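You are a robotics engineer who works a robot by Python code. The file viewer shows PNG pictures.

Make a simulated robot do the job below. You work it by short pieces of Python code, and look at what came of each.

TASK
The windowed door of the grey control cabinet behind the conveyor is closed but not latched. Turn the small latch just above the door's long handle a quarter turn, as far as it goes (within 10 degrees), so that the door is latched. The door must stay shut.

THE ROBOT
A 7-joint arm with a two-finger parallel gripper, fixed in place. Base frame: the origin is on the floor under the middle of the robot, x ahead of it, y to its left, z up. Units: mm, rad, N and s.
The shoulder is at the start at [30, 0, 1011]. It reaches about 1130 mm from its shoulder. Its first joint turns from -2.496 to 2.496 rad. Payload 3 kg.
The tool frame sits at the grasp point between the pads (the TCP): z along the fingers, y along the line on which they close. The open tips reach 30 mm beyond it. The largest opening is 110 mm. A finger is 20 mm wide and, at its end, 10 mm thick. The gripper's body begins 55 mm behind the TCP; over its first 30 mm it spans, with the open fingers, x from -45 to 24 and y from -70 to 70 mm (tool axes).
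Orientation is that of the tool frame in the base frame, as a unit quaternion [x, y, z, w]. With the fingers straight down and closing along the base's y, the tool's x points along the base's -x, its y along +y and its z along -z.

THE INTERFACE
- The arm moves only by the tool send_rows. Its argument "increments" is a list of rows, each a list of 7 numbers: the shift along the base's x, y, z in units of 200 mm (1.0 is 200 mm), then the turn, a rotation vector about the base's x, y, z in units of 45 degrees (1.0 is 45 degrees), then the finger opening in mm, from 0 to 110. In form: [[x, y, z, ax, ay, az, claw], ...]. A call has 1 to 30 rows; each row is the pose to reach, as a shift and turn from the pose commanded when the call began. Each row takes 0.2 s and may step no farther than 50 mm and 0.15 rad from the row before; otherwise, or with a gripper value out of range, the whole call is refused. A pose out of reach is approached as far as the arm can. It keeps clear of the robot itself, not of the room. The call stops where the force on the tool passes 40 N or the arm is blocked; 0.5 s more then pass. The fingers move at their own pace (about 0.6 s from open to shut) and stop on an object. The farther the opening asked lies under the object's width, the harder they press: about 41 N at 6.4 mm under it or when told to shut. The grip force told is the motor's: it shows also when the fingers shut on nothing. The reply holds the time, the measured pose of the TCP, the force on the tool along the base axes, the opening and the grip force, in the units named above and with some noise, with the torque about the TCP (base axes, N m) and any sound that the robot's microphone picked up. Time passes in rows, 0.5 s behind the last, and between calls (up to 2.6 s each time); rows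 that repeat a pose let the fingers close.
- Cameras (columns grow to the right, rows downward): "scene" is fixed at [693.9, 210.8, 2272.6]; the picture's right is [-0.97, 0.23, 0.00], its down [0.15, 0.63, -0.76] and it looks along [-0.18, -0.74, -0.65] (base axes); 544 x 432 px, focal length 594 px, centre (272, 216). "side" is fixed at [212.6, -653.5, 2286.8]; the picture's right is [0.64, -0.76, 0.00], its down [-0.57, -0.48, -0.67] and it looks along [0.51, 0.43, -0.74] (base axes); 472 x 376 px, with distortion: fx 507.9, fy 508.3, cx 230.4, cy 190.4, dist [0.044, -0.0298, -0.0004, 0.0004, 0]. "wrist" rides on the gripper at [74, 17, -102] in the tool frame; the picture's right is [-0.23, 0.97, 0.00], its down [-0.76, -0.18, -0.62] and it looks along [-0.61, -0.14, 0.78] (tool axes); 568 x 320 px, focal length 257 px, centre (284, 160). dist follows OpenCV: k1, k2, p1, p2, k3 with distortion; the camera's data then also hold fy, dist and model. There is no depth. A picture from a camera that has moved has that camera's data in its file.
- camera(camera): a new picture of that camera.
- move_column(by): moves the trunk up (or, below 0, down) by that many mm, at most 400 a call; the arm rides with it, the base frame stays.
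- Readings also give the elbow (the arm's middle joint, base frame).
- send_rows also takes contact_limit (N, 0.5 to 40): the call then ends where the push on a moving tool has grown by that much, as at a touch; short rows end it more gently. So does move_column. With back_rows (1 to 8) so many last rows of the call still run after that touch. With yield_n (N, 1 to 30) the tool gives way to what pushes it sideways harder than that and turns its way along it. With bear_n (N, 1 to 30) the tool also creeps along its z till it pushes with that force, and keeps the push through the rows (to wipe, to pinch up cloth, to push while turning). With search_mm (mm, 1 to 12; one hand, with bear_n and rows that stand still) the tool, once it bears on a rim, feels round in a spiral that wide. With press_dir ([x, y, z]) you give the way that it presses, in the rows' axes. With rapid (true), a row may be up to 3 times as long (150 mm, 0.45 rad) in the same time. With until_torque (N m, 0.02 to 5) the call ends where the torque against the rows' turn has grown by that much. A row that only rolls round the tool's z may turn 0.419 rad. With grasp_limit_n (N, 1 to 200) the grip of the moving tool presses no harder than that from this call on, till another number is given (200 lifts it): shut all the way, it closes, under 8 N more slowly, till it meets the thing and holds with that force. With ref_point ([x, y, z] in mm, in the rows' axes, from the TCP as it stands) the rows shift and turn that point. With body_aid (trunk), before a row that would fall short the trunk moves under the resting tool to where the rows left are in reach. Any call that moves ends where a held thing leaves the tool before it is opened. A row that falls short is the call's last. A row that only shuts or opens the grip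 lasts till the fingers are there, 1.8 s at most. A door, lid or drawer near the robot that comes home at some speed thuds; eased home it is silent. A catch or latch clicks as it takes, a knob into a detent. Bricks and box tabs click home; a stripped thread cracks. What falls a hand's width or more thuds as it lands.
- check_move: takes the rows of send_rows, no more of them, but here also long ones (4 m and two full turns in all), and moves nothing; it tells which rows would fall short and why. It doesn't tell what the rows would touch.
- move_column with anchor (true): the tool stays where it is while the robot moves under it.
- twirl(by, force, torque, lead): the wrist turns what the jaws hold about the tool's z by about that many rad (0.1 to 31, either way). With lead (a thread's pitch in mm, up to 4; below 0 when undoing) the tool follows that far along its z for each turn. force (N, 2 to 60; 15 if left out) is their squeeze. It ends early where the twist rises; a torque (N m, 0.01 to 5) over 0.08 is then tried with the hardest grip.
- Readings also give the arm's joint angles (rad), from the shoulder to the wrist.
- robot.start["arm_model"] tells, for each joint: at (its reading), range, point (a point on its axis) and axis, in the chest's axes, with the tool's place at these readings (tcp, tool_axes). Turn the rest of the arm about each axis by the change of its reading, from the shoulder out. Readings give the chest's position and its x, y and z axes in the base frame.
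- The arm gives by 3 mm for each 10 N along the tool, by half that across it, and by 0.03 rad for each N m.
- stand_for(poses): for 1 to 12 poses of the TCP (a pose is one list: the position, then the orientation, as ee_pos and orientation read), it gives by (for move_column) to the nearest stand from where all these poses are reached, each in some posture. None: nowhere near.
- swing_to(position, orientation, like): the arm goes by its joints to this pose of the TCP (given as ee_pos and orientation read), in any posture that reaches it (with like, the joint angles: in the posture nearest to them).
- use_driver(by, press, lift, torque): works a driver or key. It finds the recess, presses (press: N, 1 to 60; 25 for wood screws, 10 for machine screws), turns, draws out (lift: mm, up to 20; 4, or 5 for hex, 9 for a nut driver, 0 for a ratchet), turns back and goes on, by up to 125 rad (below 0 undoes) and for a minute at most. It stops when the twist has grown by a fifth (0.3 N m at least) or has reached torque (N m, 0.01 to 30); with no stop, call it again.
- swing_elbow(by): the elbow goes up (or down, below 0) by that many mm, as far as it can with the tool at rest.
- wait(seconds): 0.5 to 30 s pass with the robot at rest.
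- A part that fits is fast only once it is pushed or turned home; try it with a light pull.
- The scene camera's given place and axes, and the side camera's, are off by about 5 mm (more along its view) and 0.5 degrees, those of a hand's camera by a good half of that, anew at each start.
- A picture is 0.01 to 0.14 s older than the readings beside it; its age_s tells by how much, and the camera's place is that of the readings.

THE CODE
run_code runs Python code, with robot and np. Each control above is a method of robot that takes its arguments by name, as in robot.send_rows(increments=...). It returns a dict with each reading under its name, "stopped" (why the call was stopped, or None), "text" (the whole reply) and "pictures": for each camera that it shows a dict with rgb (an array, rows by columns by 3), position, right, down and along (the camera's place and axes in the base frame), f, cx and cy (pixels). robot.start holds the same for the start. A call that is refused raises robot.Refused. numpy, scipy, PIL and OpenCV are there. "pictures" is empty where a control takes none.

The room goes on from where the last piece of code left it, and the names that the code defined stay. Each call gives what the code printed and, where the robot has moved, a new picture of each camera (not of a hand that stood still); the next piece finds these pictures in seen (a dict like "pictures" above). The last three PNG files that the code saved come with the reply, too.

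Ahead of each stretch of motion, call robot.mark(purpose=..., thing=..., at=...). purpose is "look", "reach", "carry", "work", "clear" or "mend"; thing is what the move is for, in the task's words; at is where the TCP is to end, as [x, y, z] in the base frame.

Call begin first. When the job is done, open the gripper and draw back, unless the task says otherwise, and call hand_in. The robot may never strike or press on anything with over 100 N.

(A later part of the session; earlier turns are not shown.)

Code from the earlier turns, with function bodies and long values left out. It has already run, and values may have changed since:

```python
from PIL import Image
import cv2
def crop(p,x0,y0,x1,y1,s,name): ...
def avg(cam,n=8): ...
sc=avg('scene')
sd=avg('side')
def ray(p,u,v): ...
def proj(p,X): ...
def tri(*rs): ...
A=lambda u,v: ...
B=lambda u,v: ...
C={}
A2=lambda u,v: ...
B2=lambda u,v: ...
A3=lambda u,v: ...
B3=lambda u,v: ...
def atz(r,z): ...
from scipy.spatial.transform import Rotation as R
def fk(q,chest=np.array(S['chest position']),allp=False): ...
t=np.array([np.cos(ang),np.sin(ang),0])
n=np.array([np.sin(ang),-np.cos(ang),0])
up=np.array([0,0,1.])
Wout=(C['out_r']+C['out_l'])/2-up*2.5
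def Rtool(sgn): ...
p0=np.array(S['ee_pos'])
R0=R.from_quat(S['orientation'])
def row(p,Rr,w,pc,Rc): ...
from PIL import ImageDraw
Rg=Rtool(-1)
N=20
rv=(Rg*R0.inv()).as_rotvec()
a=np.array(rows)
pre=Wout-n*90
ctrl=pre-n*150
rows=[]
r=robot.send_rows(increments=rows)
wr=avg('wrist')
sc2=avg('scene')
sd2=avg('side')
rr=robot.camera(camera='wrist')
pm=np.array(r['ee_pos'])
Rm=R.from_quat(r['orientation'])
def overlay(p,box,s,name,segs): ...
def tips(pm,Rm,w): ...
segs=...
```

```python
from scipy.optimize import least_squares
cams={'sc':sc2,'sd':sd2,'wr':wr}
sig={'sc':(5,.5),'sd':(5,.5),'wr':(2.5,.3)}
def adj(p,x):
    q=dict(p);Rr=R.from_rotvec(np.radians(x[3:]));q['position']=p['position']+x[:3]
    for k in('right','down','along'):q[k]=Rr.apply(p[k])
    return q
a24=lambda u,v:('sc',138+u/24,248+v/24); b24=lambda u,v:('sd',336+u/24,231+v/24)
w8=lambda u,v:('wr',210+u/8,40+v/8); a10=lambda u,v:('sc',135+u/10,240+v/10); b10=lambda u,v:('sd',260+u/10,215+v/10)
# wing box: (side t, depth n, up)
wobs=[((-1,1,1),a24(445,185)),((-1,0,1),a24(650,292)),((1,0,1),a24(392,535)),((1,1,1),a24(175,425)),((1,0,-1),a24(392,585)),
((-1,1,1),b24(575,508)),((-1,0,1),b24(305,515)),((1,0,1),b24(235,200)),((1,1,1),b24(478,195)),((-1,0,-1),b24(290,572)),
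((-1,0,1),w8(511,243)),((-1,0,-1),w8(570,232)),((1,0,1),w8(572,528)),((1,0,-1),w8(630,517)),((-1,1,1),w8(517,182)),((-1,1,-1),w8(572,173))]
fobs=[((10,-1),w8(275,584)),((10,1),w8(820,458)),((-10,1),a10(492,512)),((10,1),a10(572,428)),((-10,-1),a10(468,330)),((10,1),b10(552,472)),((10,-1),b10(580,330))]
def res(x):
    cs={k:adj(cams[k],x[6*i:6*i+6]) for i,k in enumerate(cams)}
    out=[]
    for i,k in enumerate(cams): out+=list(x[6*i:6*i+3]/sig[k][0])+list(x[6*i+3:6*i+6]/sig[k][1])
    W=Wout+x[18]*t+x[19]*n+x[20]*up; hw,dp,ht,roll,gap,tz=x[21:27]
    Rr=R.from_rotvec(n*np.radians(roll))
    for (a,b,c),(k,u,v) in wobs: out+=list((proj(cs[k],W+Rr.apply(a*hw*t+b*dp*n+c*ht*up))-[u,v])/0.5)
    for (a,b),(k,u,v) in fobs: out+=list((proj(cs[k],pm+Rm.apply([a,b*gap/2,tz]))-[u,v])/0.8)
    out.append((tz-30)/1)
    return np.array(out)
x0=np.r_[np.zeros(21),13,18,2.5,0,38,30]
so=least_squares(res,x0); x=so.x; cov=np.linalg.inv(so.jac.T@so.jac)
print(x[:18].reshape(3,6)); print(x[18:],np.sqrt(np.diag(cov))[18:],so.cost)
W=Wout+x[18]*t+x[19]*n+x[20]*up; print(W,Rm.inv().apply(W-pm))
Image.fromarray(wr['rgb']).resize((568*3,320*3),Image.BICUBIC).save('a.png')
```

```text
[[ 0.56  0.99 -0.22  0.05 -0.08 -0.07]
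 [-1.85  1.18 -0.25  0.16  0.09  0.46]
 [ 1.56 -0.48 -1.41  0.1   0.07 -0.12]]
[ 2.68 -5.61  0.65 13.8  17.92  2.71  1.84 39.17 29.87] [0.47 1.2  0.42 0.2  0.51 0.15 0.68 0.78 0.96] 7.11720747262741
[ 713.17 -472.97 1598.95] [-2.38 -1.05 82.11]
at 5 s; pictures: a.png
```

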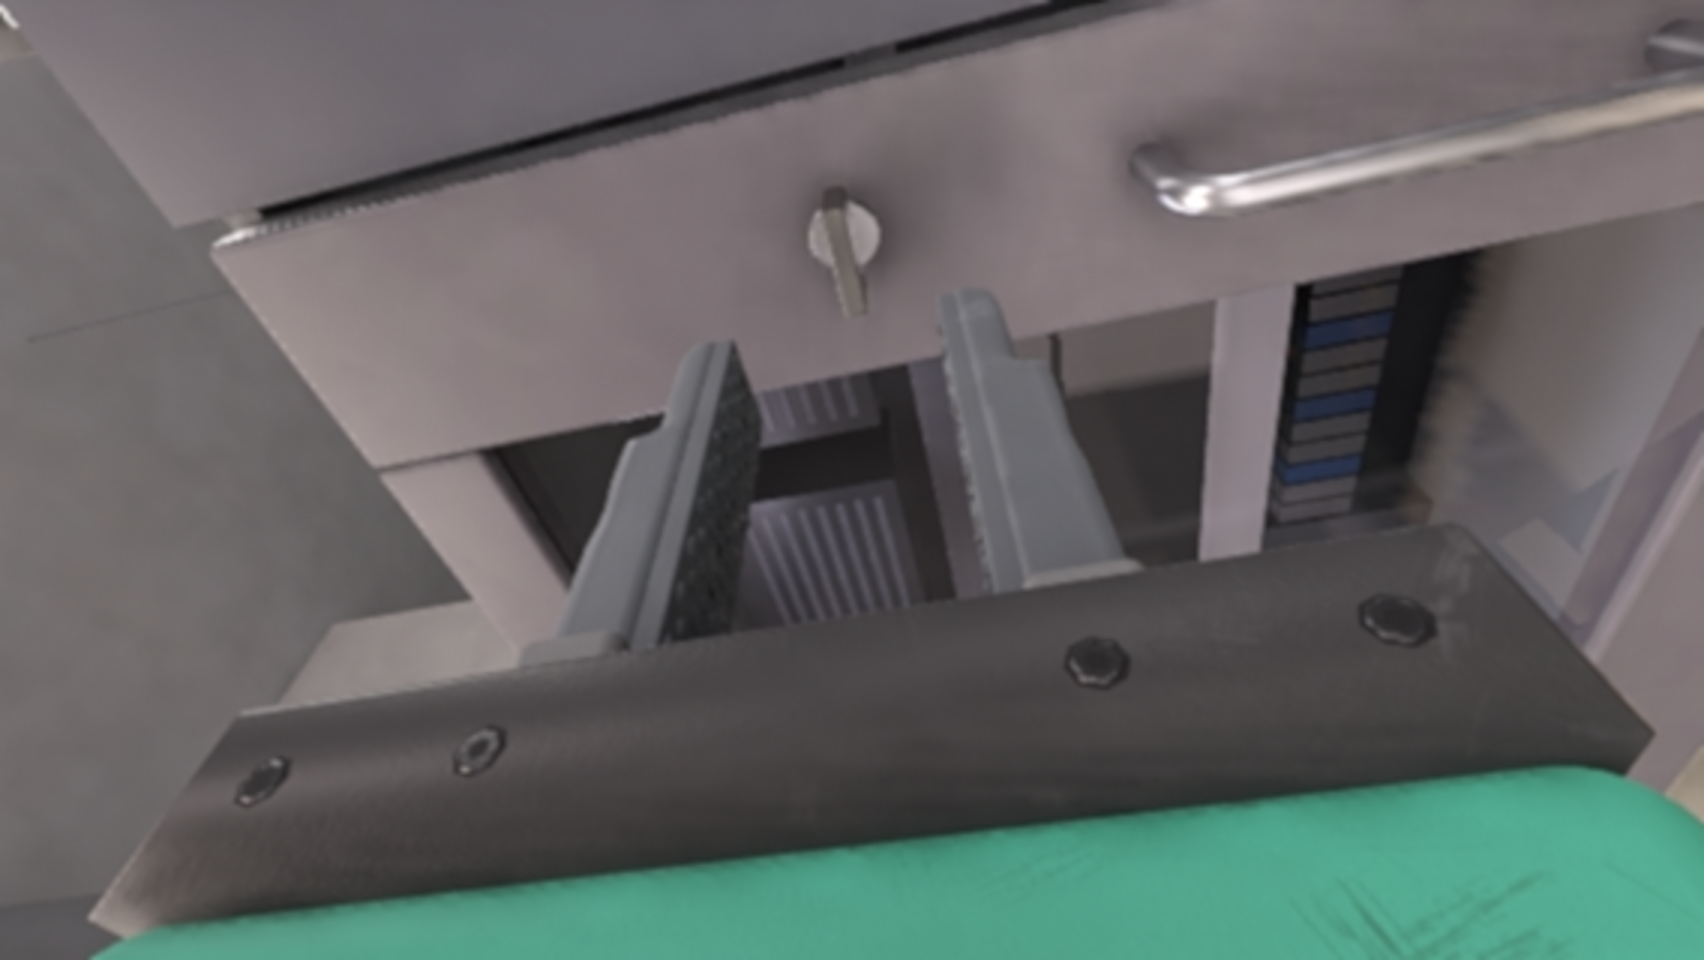

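```python
g=W-n*17
d=g-pm
rows=[]
for i in range(1,7):
    s=i/6; s=3*s*s-2*s**3
    rows.append(list(d*s/200)+[0,0,0,36+(22-36)*s])
robot.mark(purpose='reach',thing='small latch above the door handle',at=[float(x) for x in g])
r=robot.send_rows(increments=rows); print(r['text'],g)
wr3=avg('wrist'); sc3=avg('scene'); sd3=avg('side')
pm3=np.array(r['ee_pos']);Rm3=R.from_quat(r['orientation'])
hw,dp,ht=x[21:24]
box=[W+a*hw*t+b*dp*n+c*ht*up for a in(-1,1) for b in(0,1) for c in(-1,1)]
segs=[(box,'red'),(tips(pm3,Rm3,r['width']+2),'cyan')]
overlay(adj(wr3,x[12:18]),(210,60,350,180),8,'a.png',segs)
overlay(adj(sc3,x[0:6]),(125,235,215,305),10,'b.png',segs)
overlay(adj(sd3,x[6:12]),(290,215,380,285),10,'c.png',segs)
```

```text
clock: 6.8
ee_pos: [698.4, -460.5, 1599.0]
orientation: [-0.269, 0.655, -0.652, 0.269]
force: [0.8, -0.3, 0.4]
moment: [0.01, 0.02, 0.02]
width: 23.0
grasp_force: 0.0
joint angles: [0.426, 0.223, 0.049, 0.131, -0.737, 0.152, -0.967]
elbow: [340.2, -174.4, 1526.0]
joints allow a turn about the tool's z of: [4.538, -1.92]
trunk travel left (down, up): [-389.0, 101.0]
chest position: [1.0, -0.5, 1095.2]
chest axes: [[1.0, 0.0, -0.0006], [0.0, 1.0, 0.0001], [0.0006, -0.0001, 1.0]] [ 701.19 -460.91 1598.95]
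at 7 s; pictures: scene, wrist, side, a.png, b.png, c.png
```

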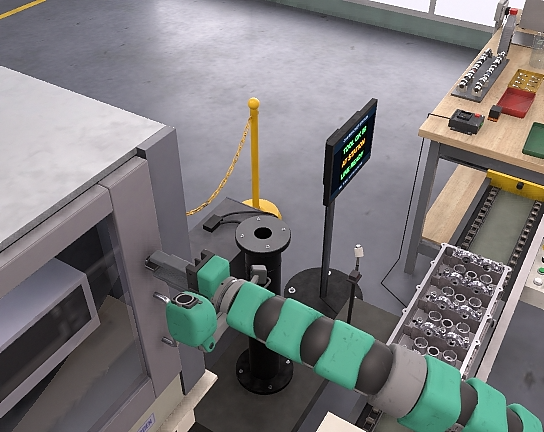

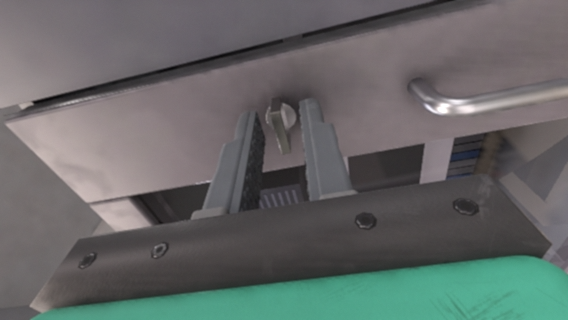

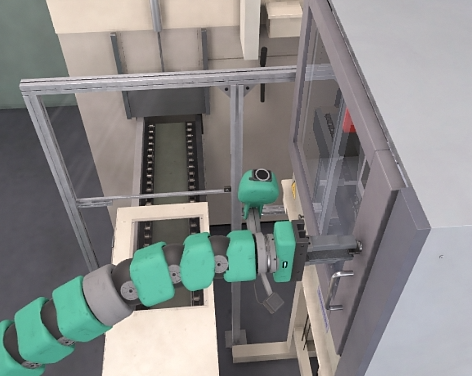

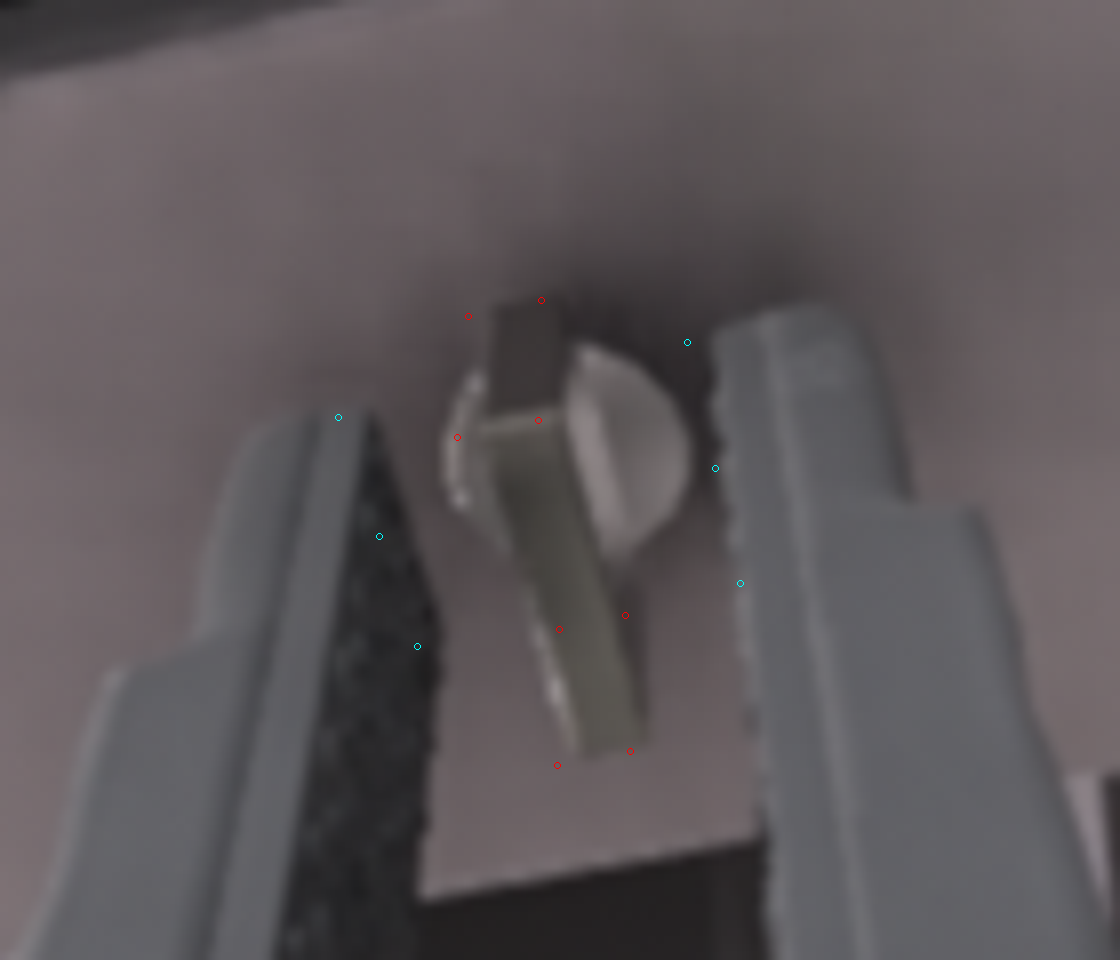

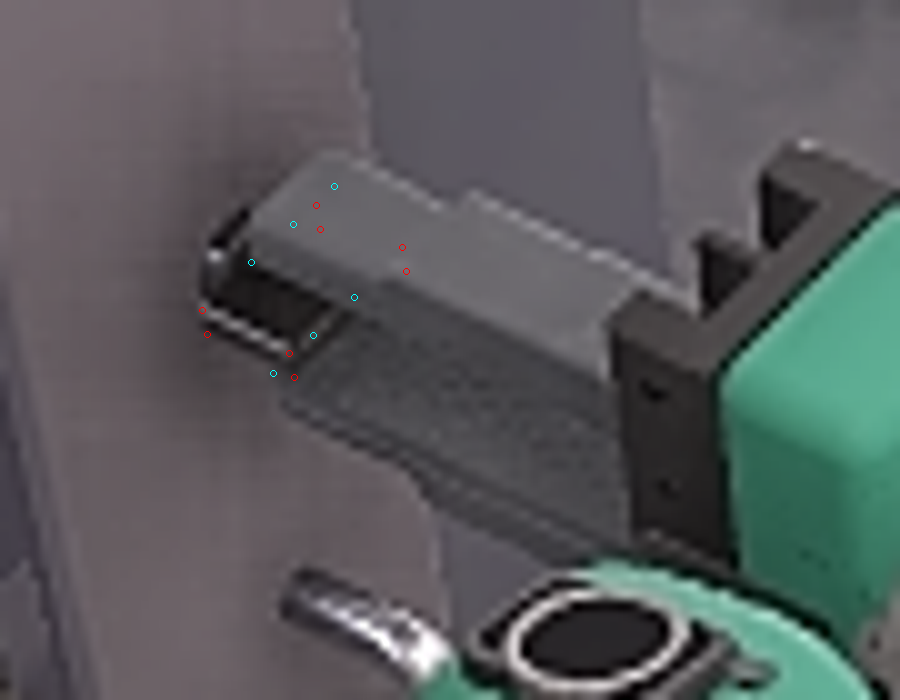

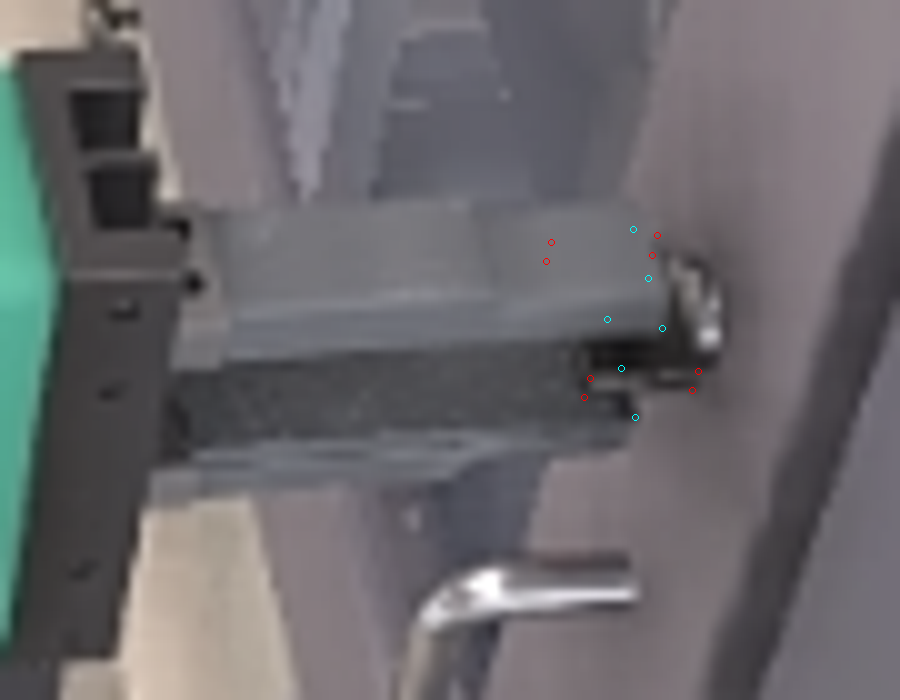

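```python
d=1.6*t+3.0*n+0.4*up
rows=[list(d*0.7/200)+[0,0,0,16],list(d/200)+[0,0,0,8],list(d/200)+[0,0,0,0]]
robot.mark(purpose='reach',thing='small latch above the door handle',at=[float(v) for v in pm3+d])
r=robot.send_rows(increments=rows); print(r['text'])
r_grip=r
wr4=avg('wrist',4); crop(wr4,210,60,350,180,8,'a.png')
```

```text
clock: 8.7
ee_pos: [703.0, -463.5, 1599.7]
orientation: [-0.269, 0.655, -0.653, 0.269]
force: [-1.7, -0.3, 1.0]
moment: [-0.06, -0.06, 0.17]
width: 5.8
grasp_force: 40.9
joint angles: [0.417, 0.232, 0.054, 0.12, -0.712, 0.157, -1.0]
elbow: [345.6, -173.9, 1524.2]
joints allow a turn about the tool's z of: [4.538, -1.92]
trunk travel left (down, up): [-389.0, 101.0]
chest position: [0.8, -0.4, 1095.2]
chest axes: [[1.0, 0.0, -0.0004], [0.0, 1.0, 0.0], [0.0004, 0.0, 1.0]]
at 9 s; pictures: scene, wrist, side, a.png
```

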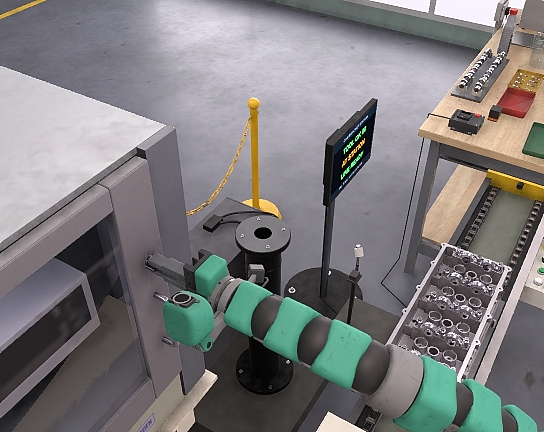

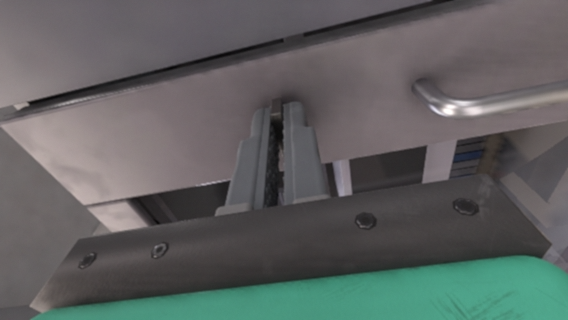

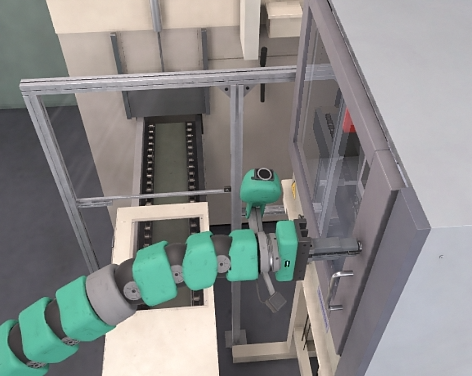

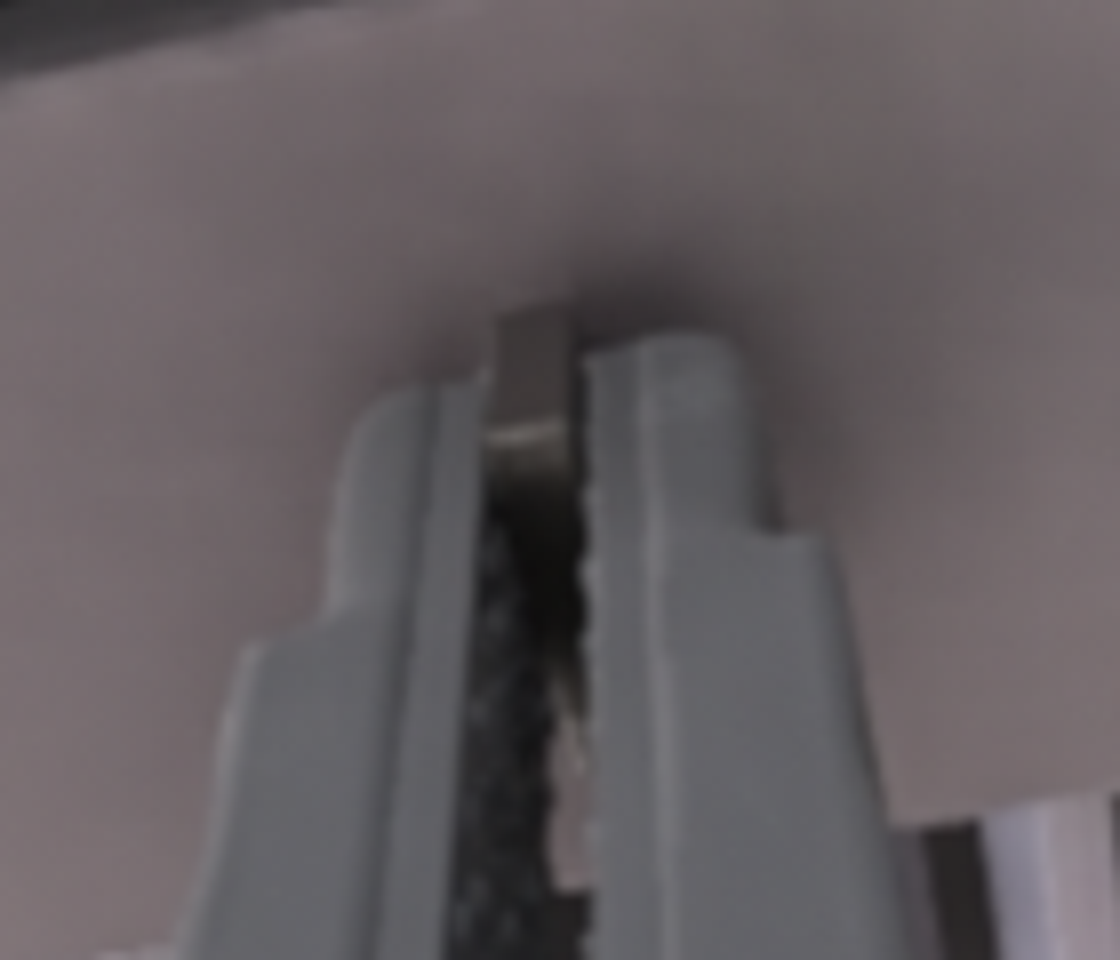

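```python
def roll_of(r): return np.degrees((R.from_quat(r['orientation'])*Rg.inv()).as_rotvec()@n)
angs=[1,2.5,4,6,9,14,21,30,40,50,60,69,76,81,84.5,87,88.5,90,91.5,93,94]
def turnrows(sg,angs): return [[0,0,0]+list(n*sg*a/45)+[0] for a in angs]
rows=turnrows(1,angs); print(robot.check_move(increments=rows)['text'])
robot.mark(purpose='work',thing='small latch above the door handle',at=r['ee_pos'])
r=robot.send_rows(increments=rows,until_torque=0.35); print(r['text'],roll_of(r),np.array(r['moment'])@n)
```

```text
every row is in reach
clock: 13.2
ee_pos: [702.9, -462.7, 1600.2]
orientation: [0.273, 0.655, -0.269, 0.651]
force: [-0.5, 0.1, -0.1]
moment: [0.16, 0.22, 0.01]
width: 5.8
grasp_force: 41.1
joint angles: [-0.012, 0.258, 0.274, 0.031, -0.733, 0.19, 0.244]
elbow: [368.2, -163.0, 1494.7]
joints allow a turn about the tool's z of: [2.967, -3.491]
trunk travel left (down, up): [-389.0, 101.0]
chest position: [1.2, -0.6, 1094.8]
chest axes: [[1.0, 0.0, -0.0007], [0.0, 1.0, 0.0002], [0.0007, -0.0002, 1.0]]
heard: click
stopped in row 21: the torque grew by the amount asked; the commanded pose is now the measured one 90.17421015883451 -0.043364088443859465
at 13 s; pictures: scene, wrist, side
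```

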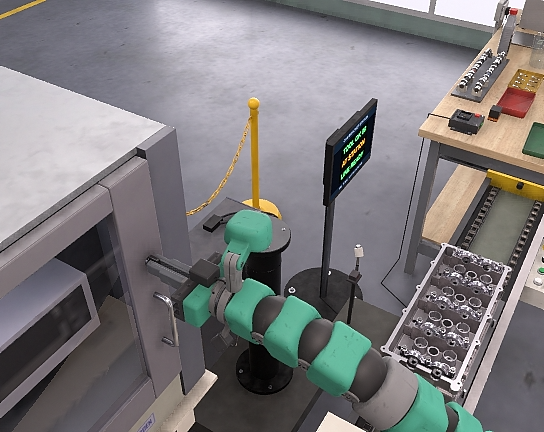

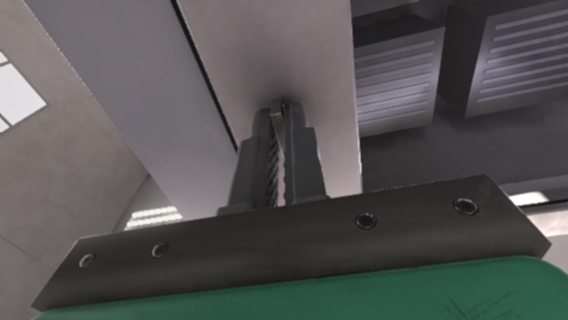

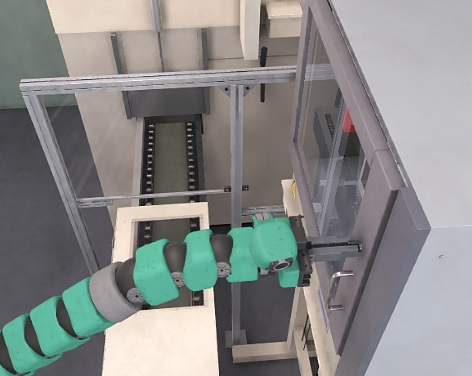

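```python
pc=np.array(r['ee_pos'])
rows=[[0,0,0,0,0,0,26]]
for i in range(1,8):
    s=i/7; s=3*s*s-2*s**3
    rows.append(list(-n*130*s/200)+[0,0,0,26+44*s])
assert 'every row' in robot.check_move(increments=rows)['text']
robot.mark(purpose='clear',thing='small latch above the door handle',at=[float(v) for v in pc-n*130])
r=robot.send_rows(increments=rows); print(r['text'])
wr5=avg('wrist'); sc5=avg('scene'); sd5=avg('side')
box=[W+a*hw*up+b*dp*n+c*ht*t for a in(-1,1) for b in(0,1) for c in(-1,1)]
overlay(adj(wr5,x[12:18]),(220,20,340,120),8,'a.png',[(box,'red')])
crop(np.hstack([sc['rgb'][120:400,90:215],sc5['rgb'][120:400,90:215]]),0,0,250,280,4,'b.png')
crop(np.hstack([sd['rgb'][140:370,310:440],sd5['rgb'][140:370,310:440]]),0,0,260,230,4,'c.png')
gr=lambda p:cv2.cvtColor(p['rgb'][140:215,360:425],cv2.COLOR_RGB2GRAY).astype(np.float32)
print(cv2.findTransformECC(gr(sd),gr(sd5),np.eye(2,3,dtype=np.float32),cv2.MOTION_TRANSLATION))
```

```text
clock: 17.1
ee_pos: [610.9, -370.5, 1600.0]
orientation: [0.272, 0.656, -0.269, 0.651]
force: [0.1, -0.2, -1.0]
moment: [0.01, -0.01, 0.01]
width: 70.8
grasp_force: 0.0
joint angles: [-1.463, 0.077, 0.55, -0.199, -1.515, 0.169, -0.206]
elbow: [308.1, -36.6, 1504.8]
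joints allow a turn about the tool's z of: [3.316, -2.967]
trunk travel left (down, up): [-389.0, 101.0]
chest position: [0.9, -0.4, 1094.8]
chest axes: [[1.0, 0.0, -0.0004], [0.0, 1.0, 0.0], [0.0004, 0.0, 1.0]]
(0.999419625277094, array([[ 1.  ,  0.  , -0.01],
       [ 0.  ,  1.  ,  0.04]], dtype=float32))
at 17 s; pictures: scene, wrist, side, a.png, b.png, c.png
```

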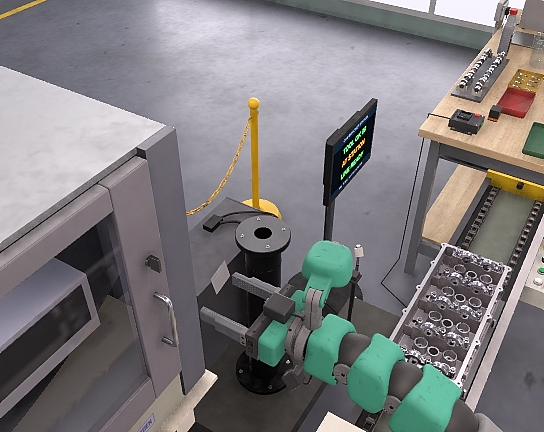

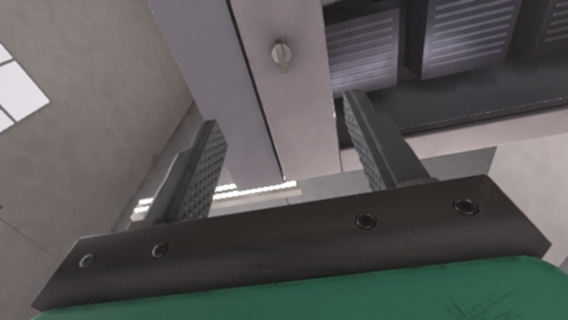

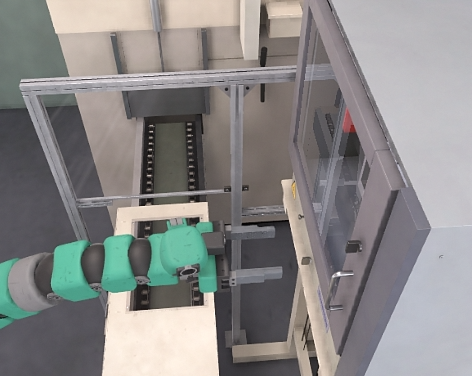

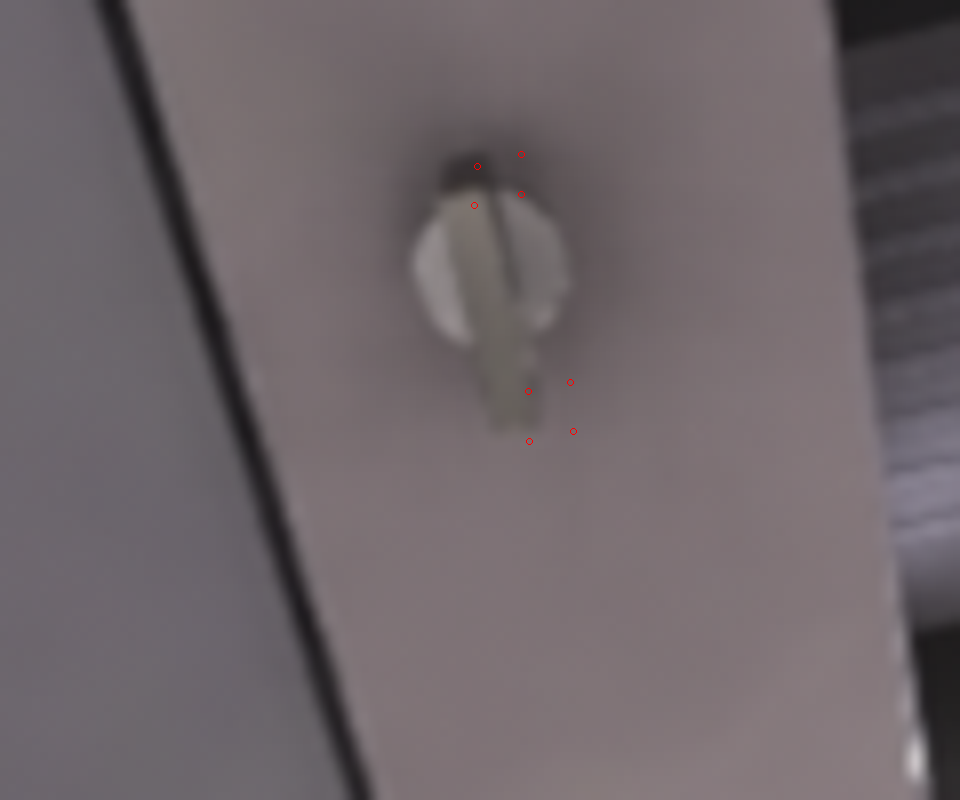

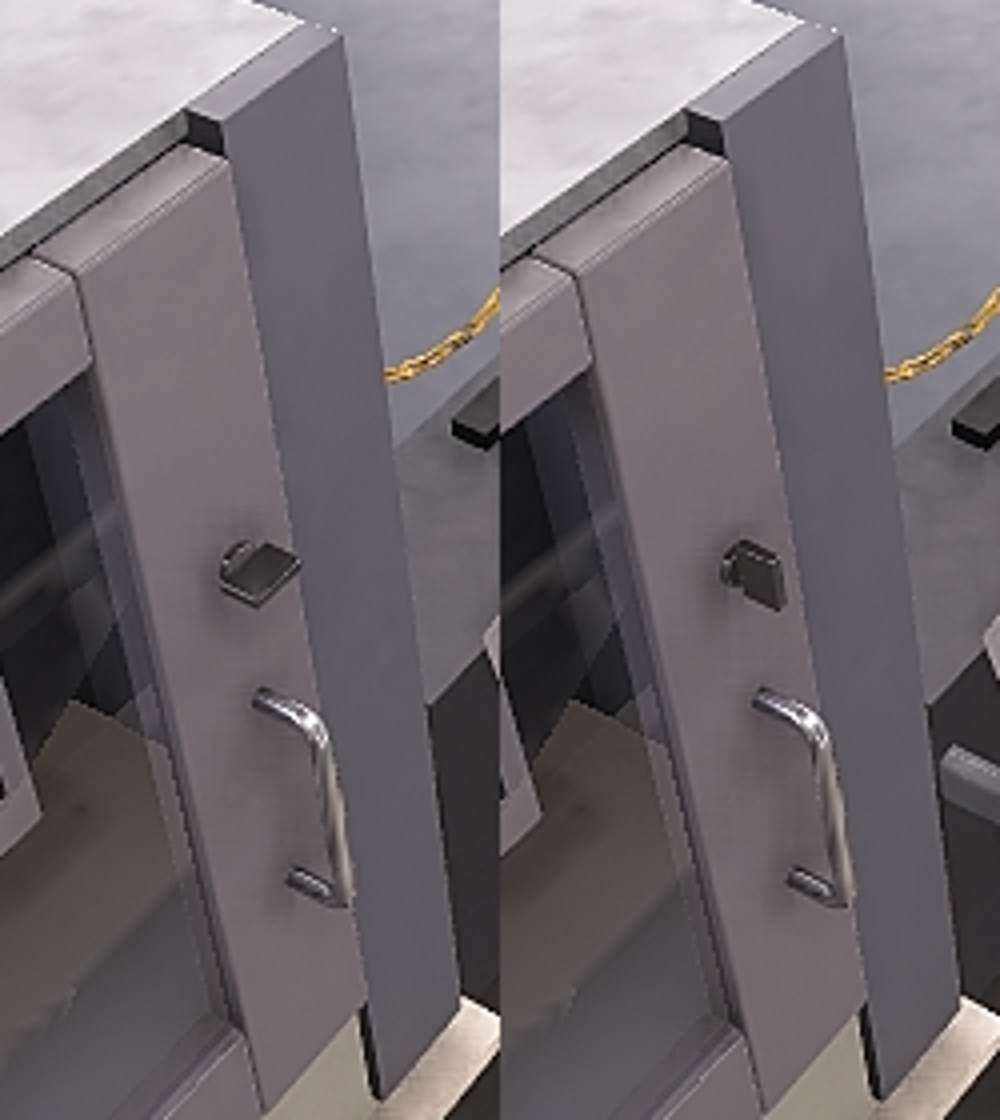

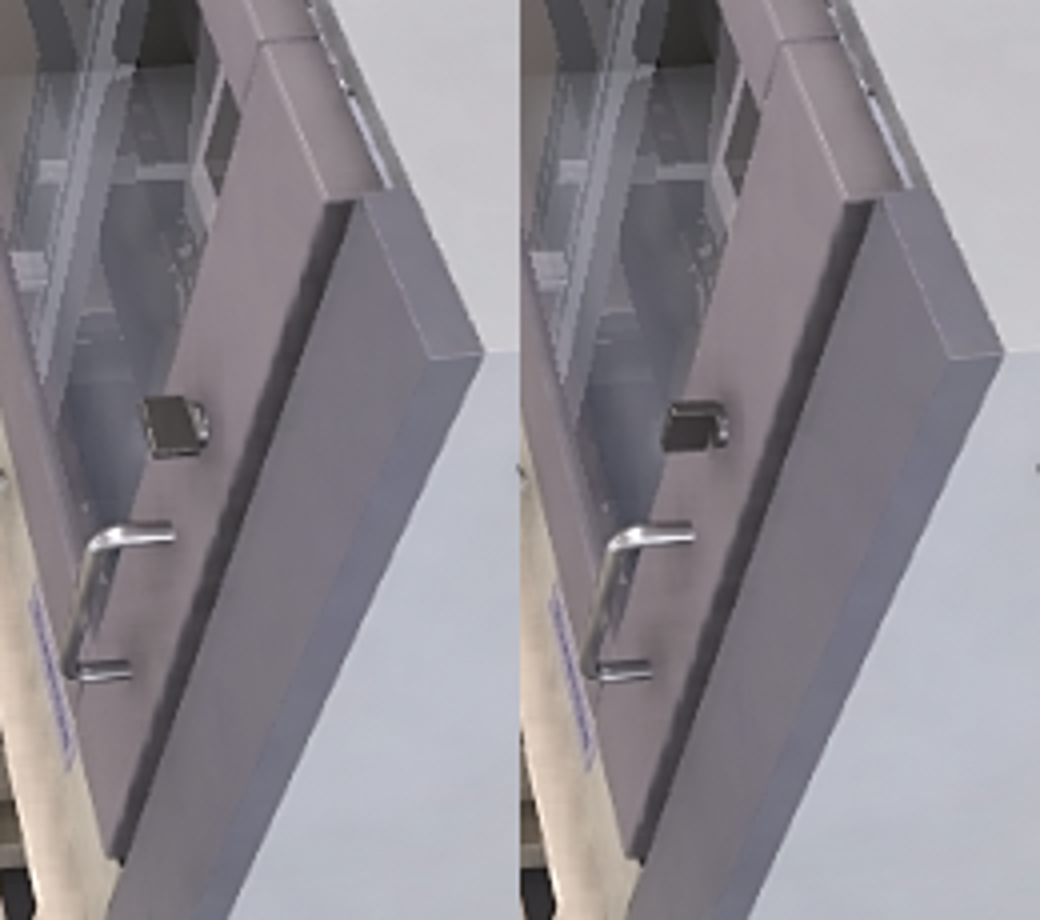

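Request:
hand_in()

```text
Handed in.
```

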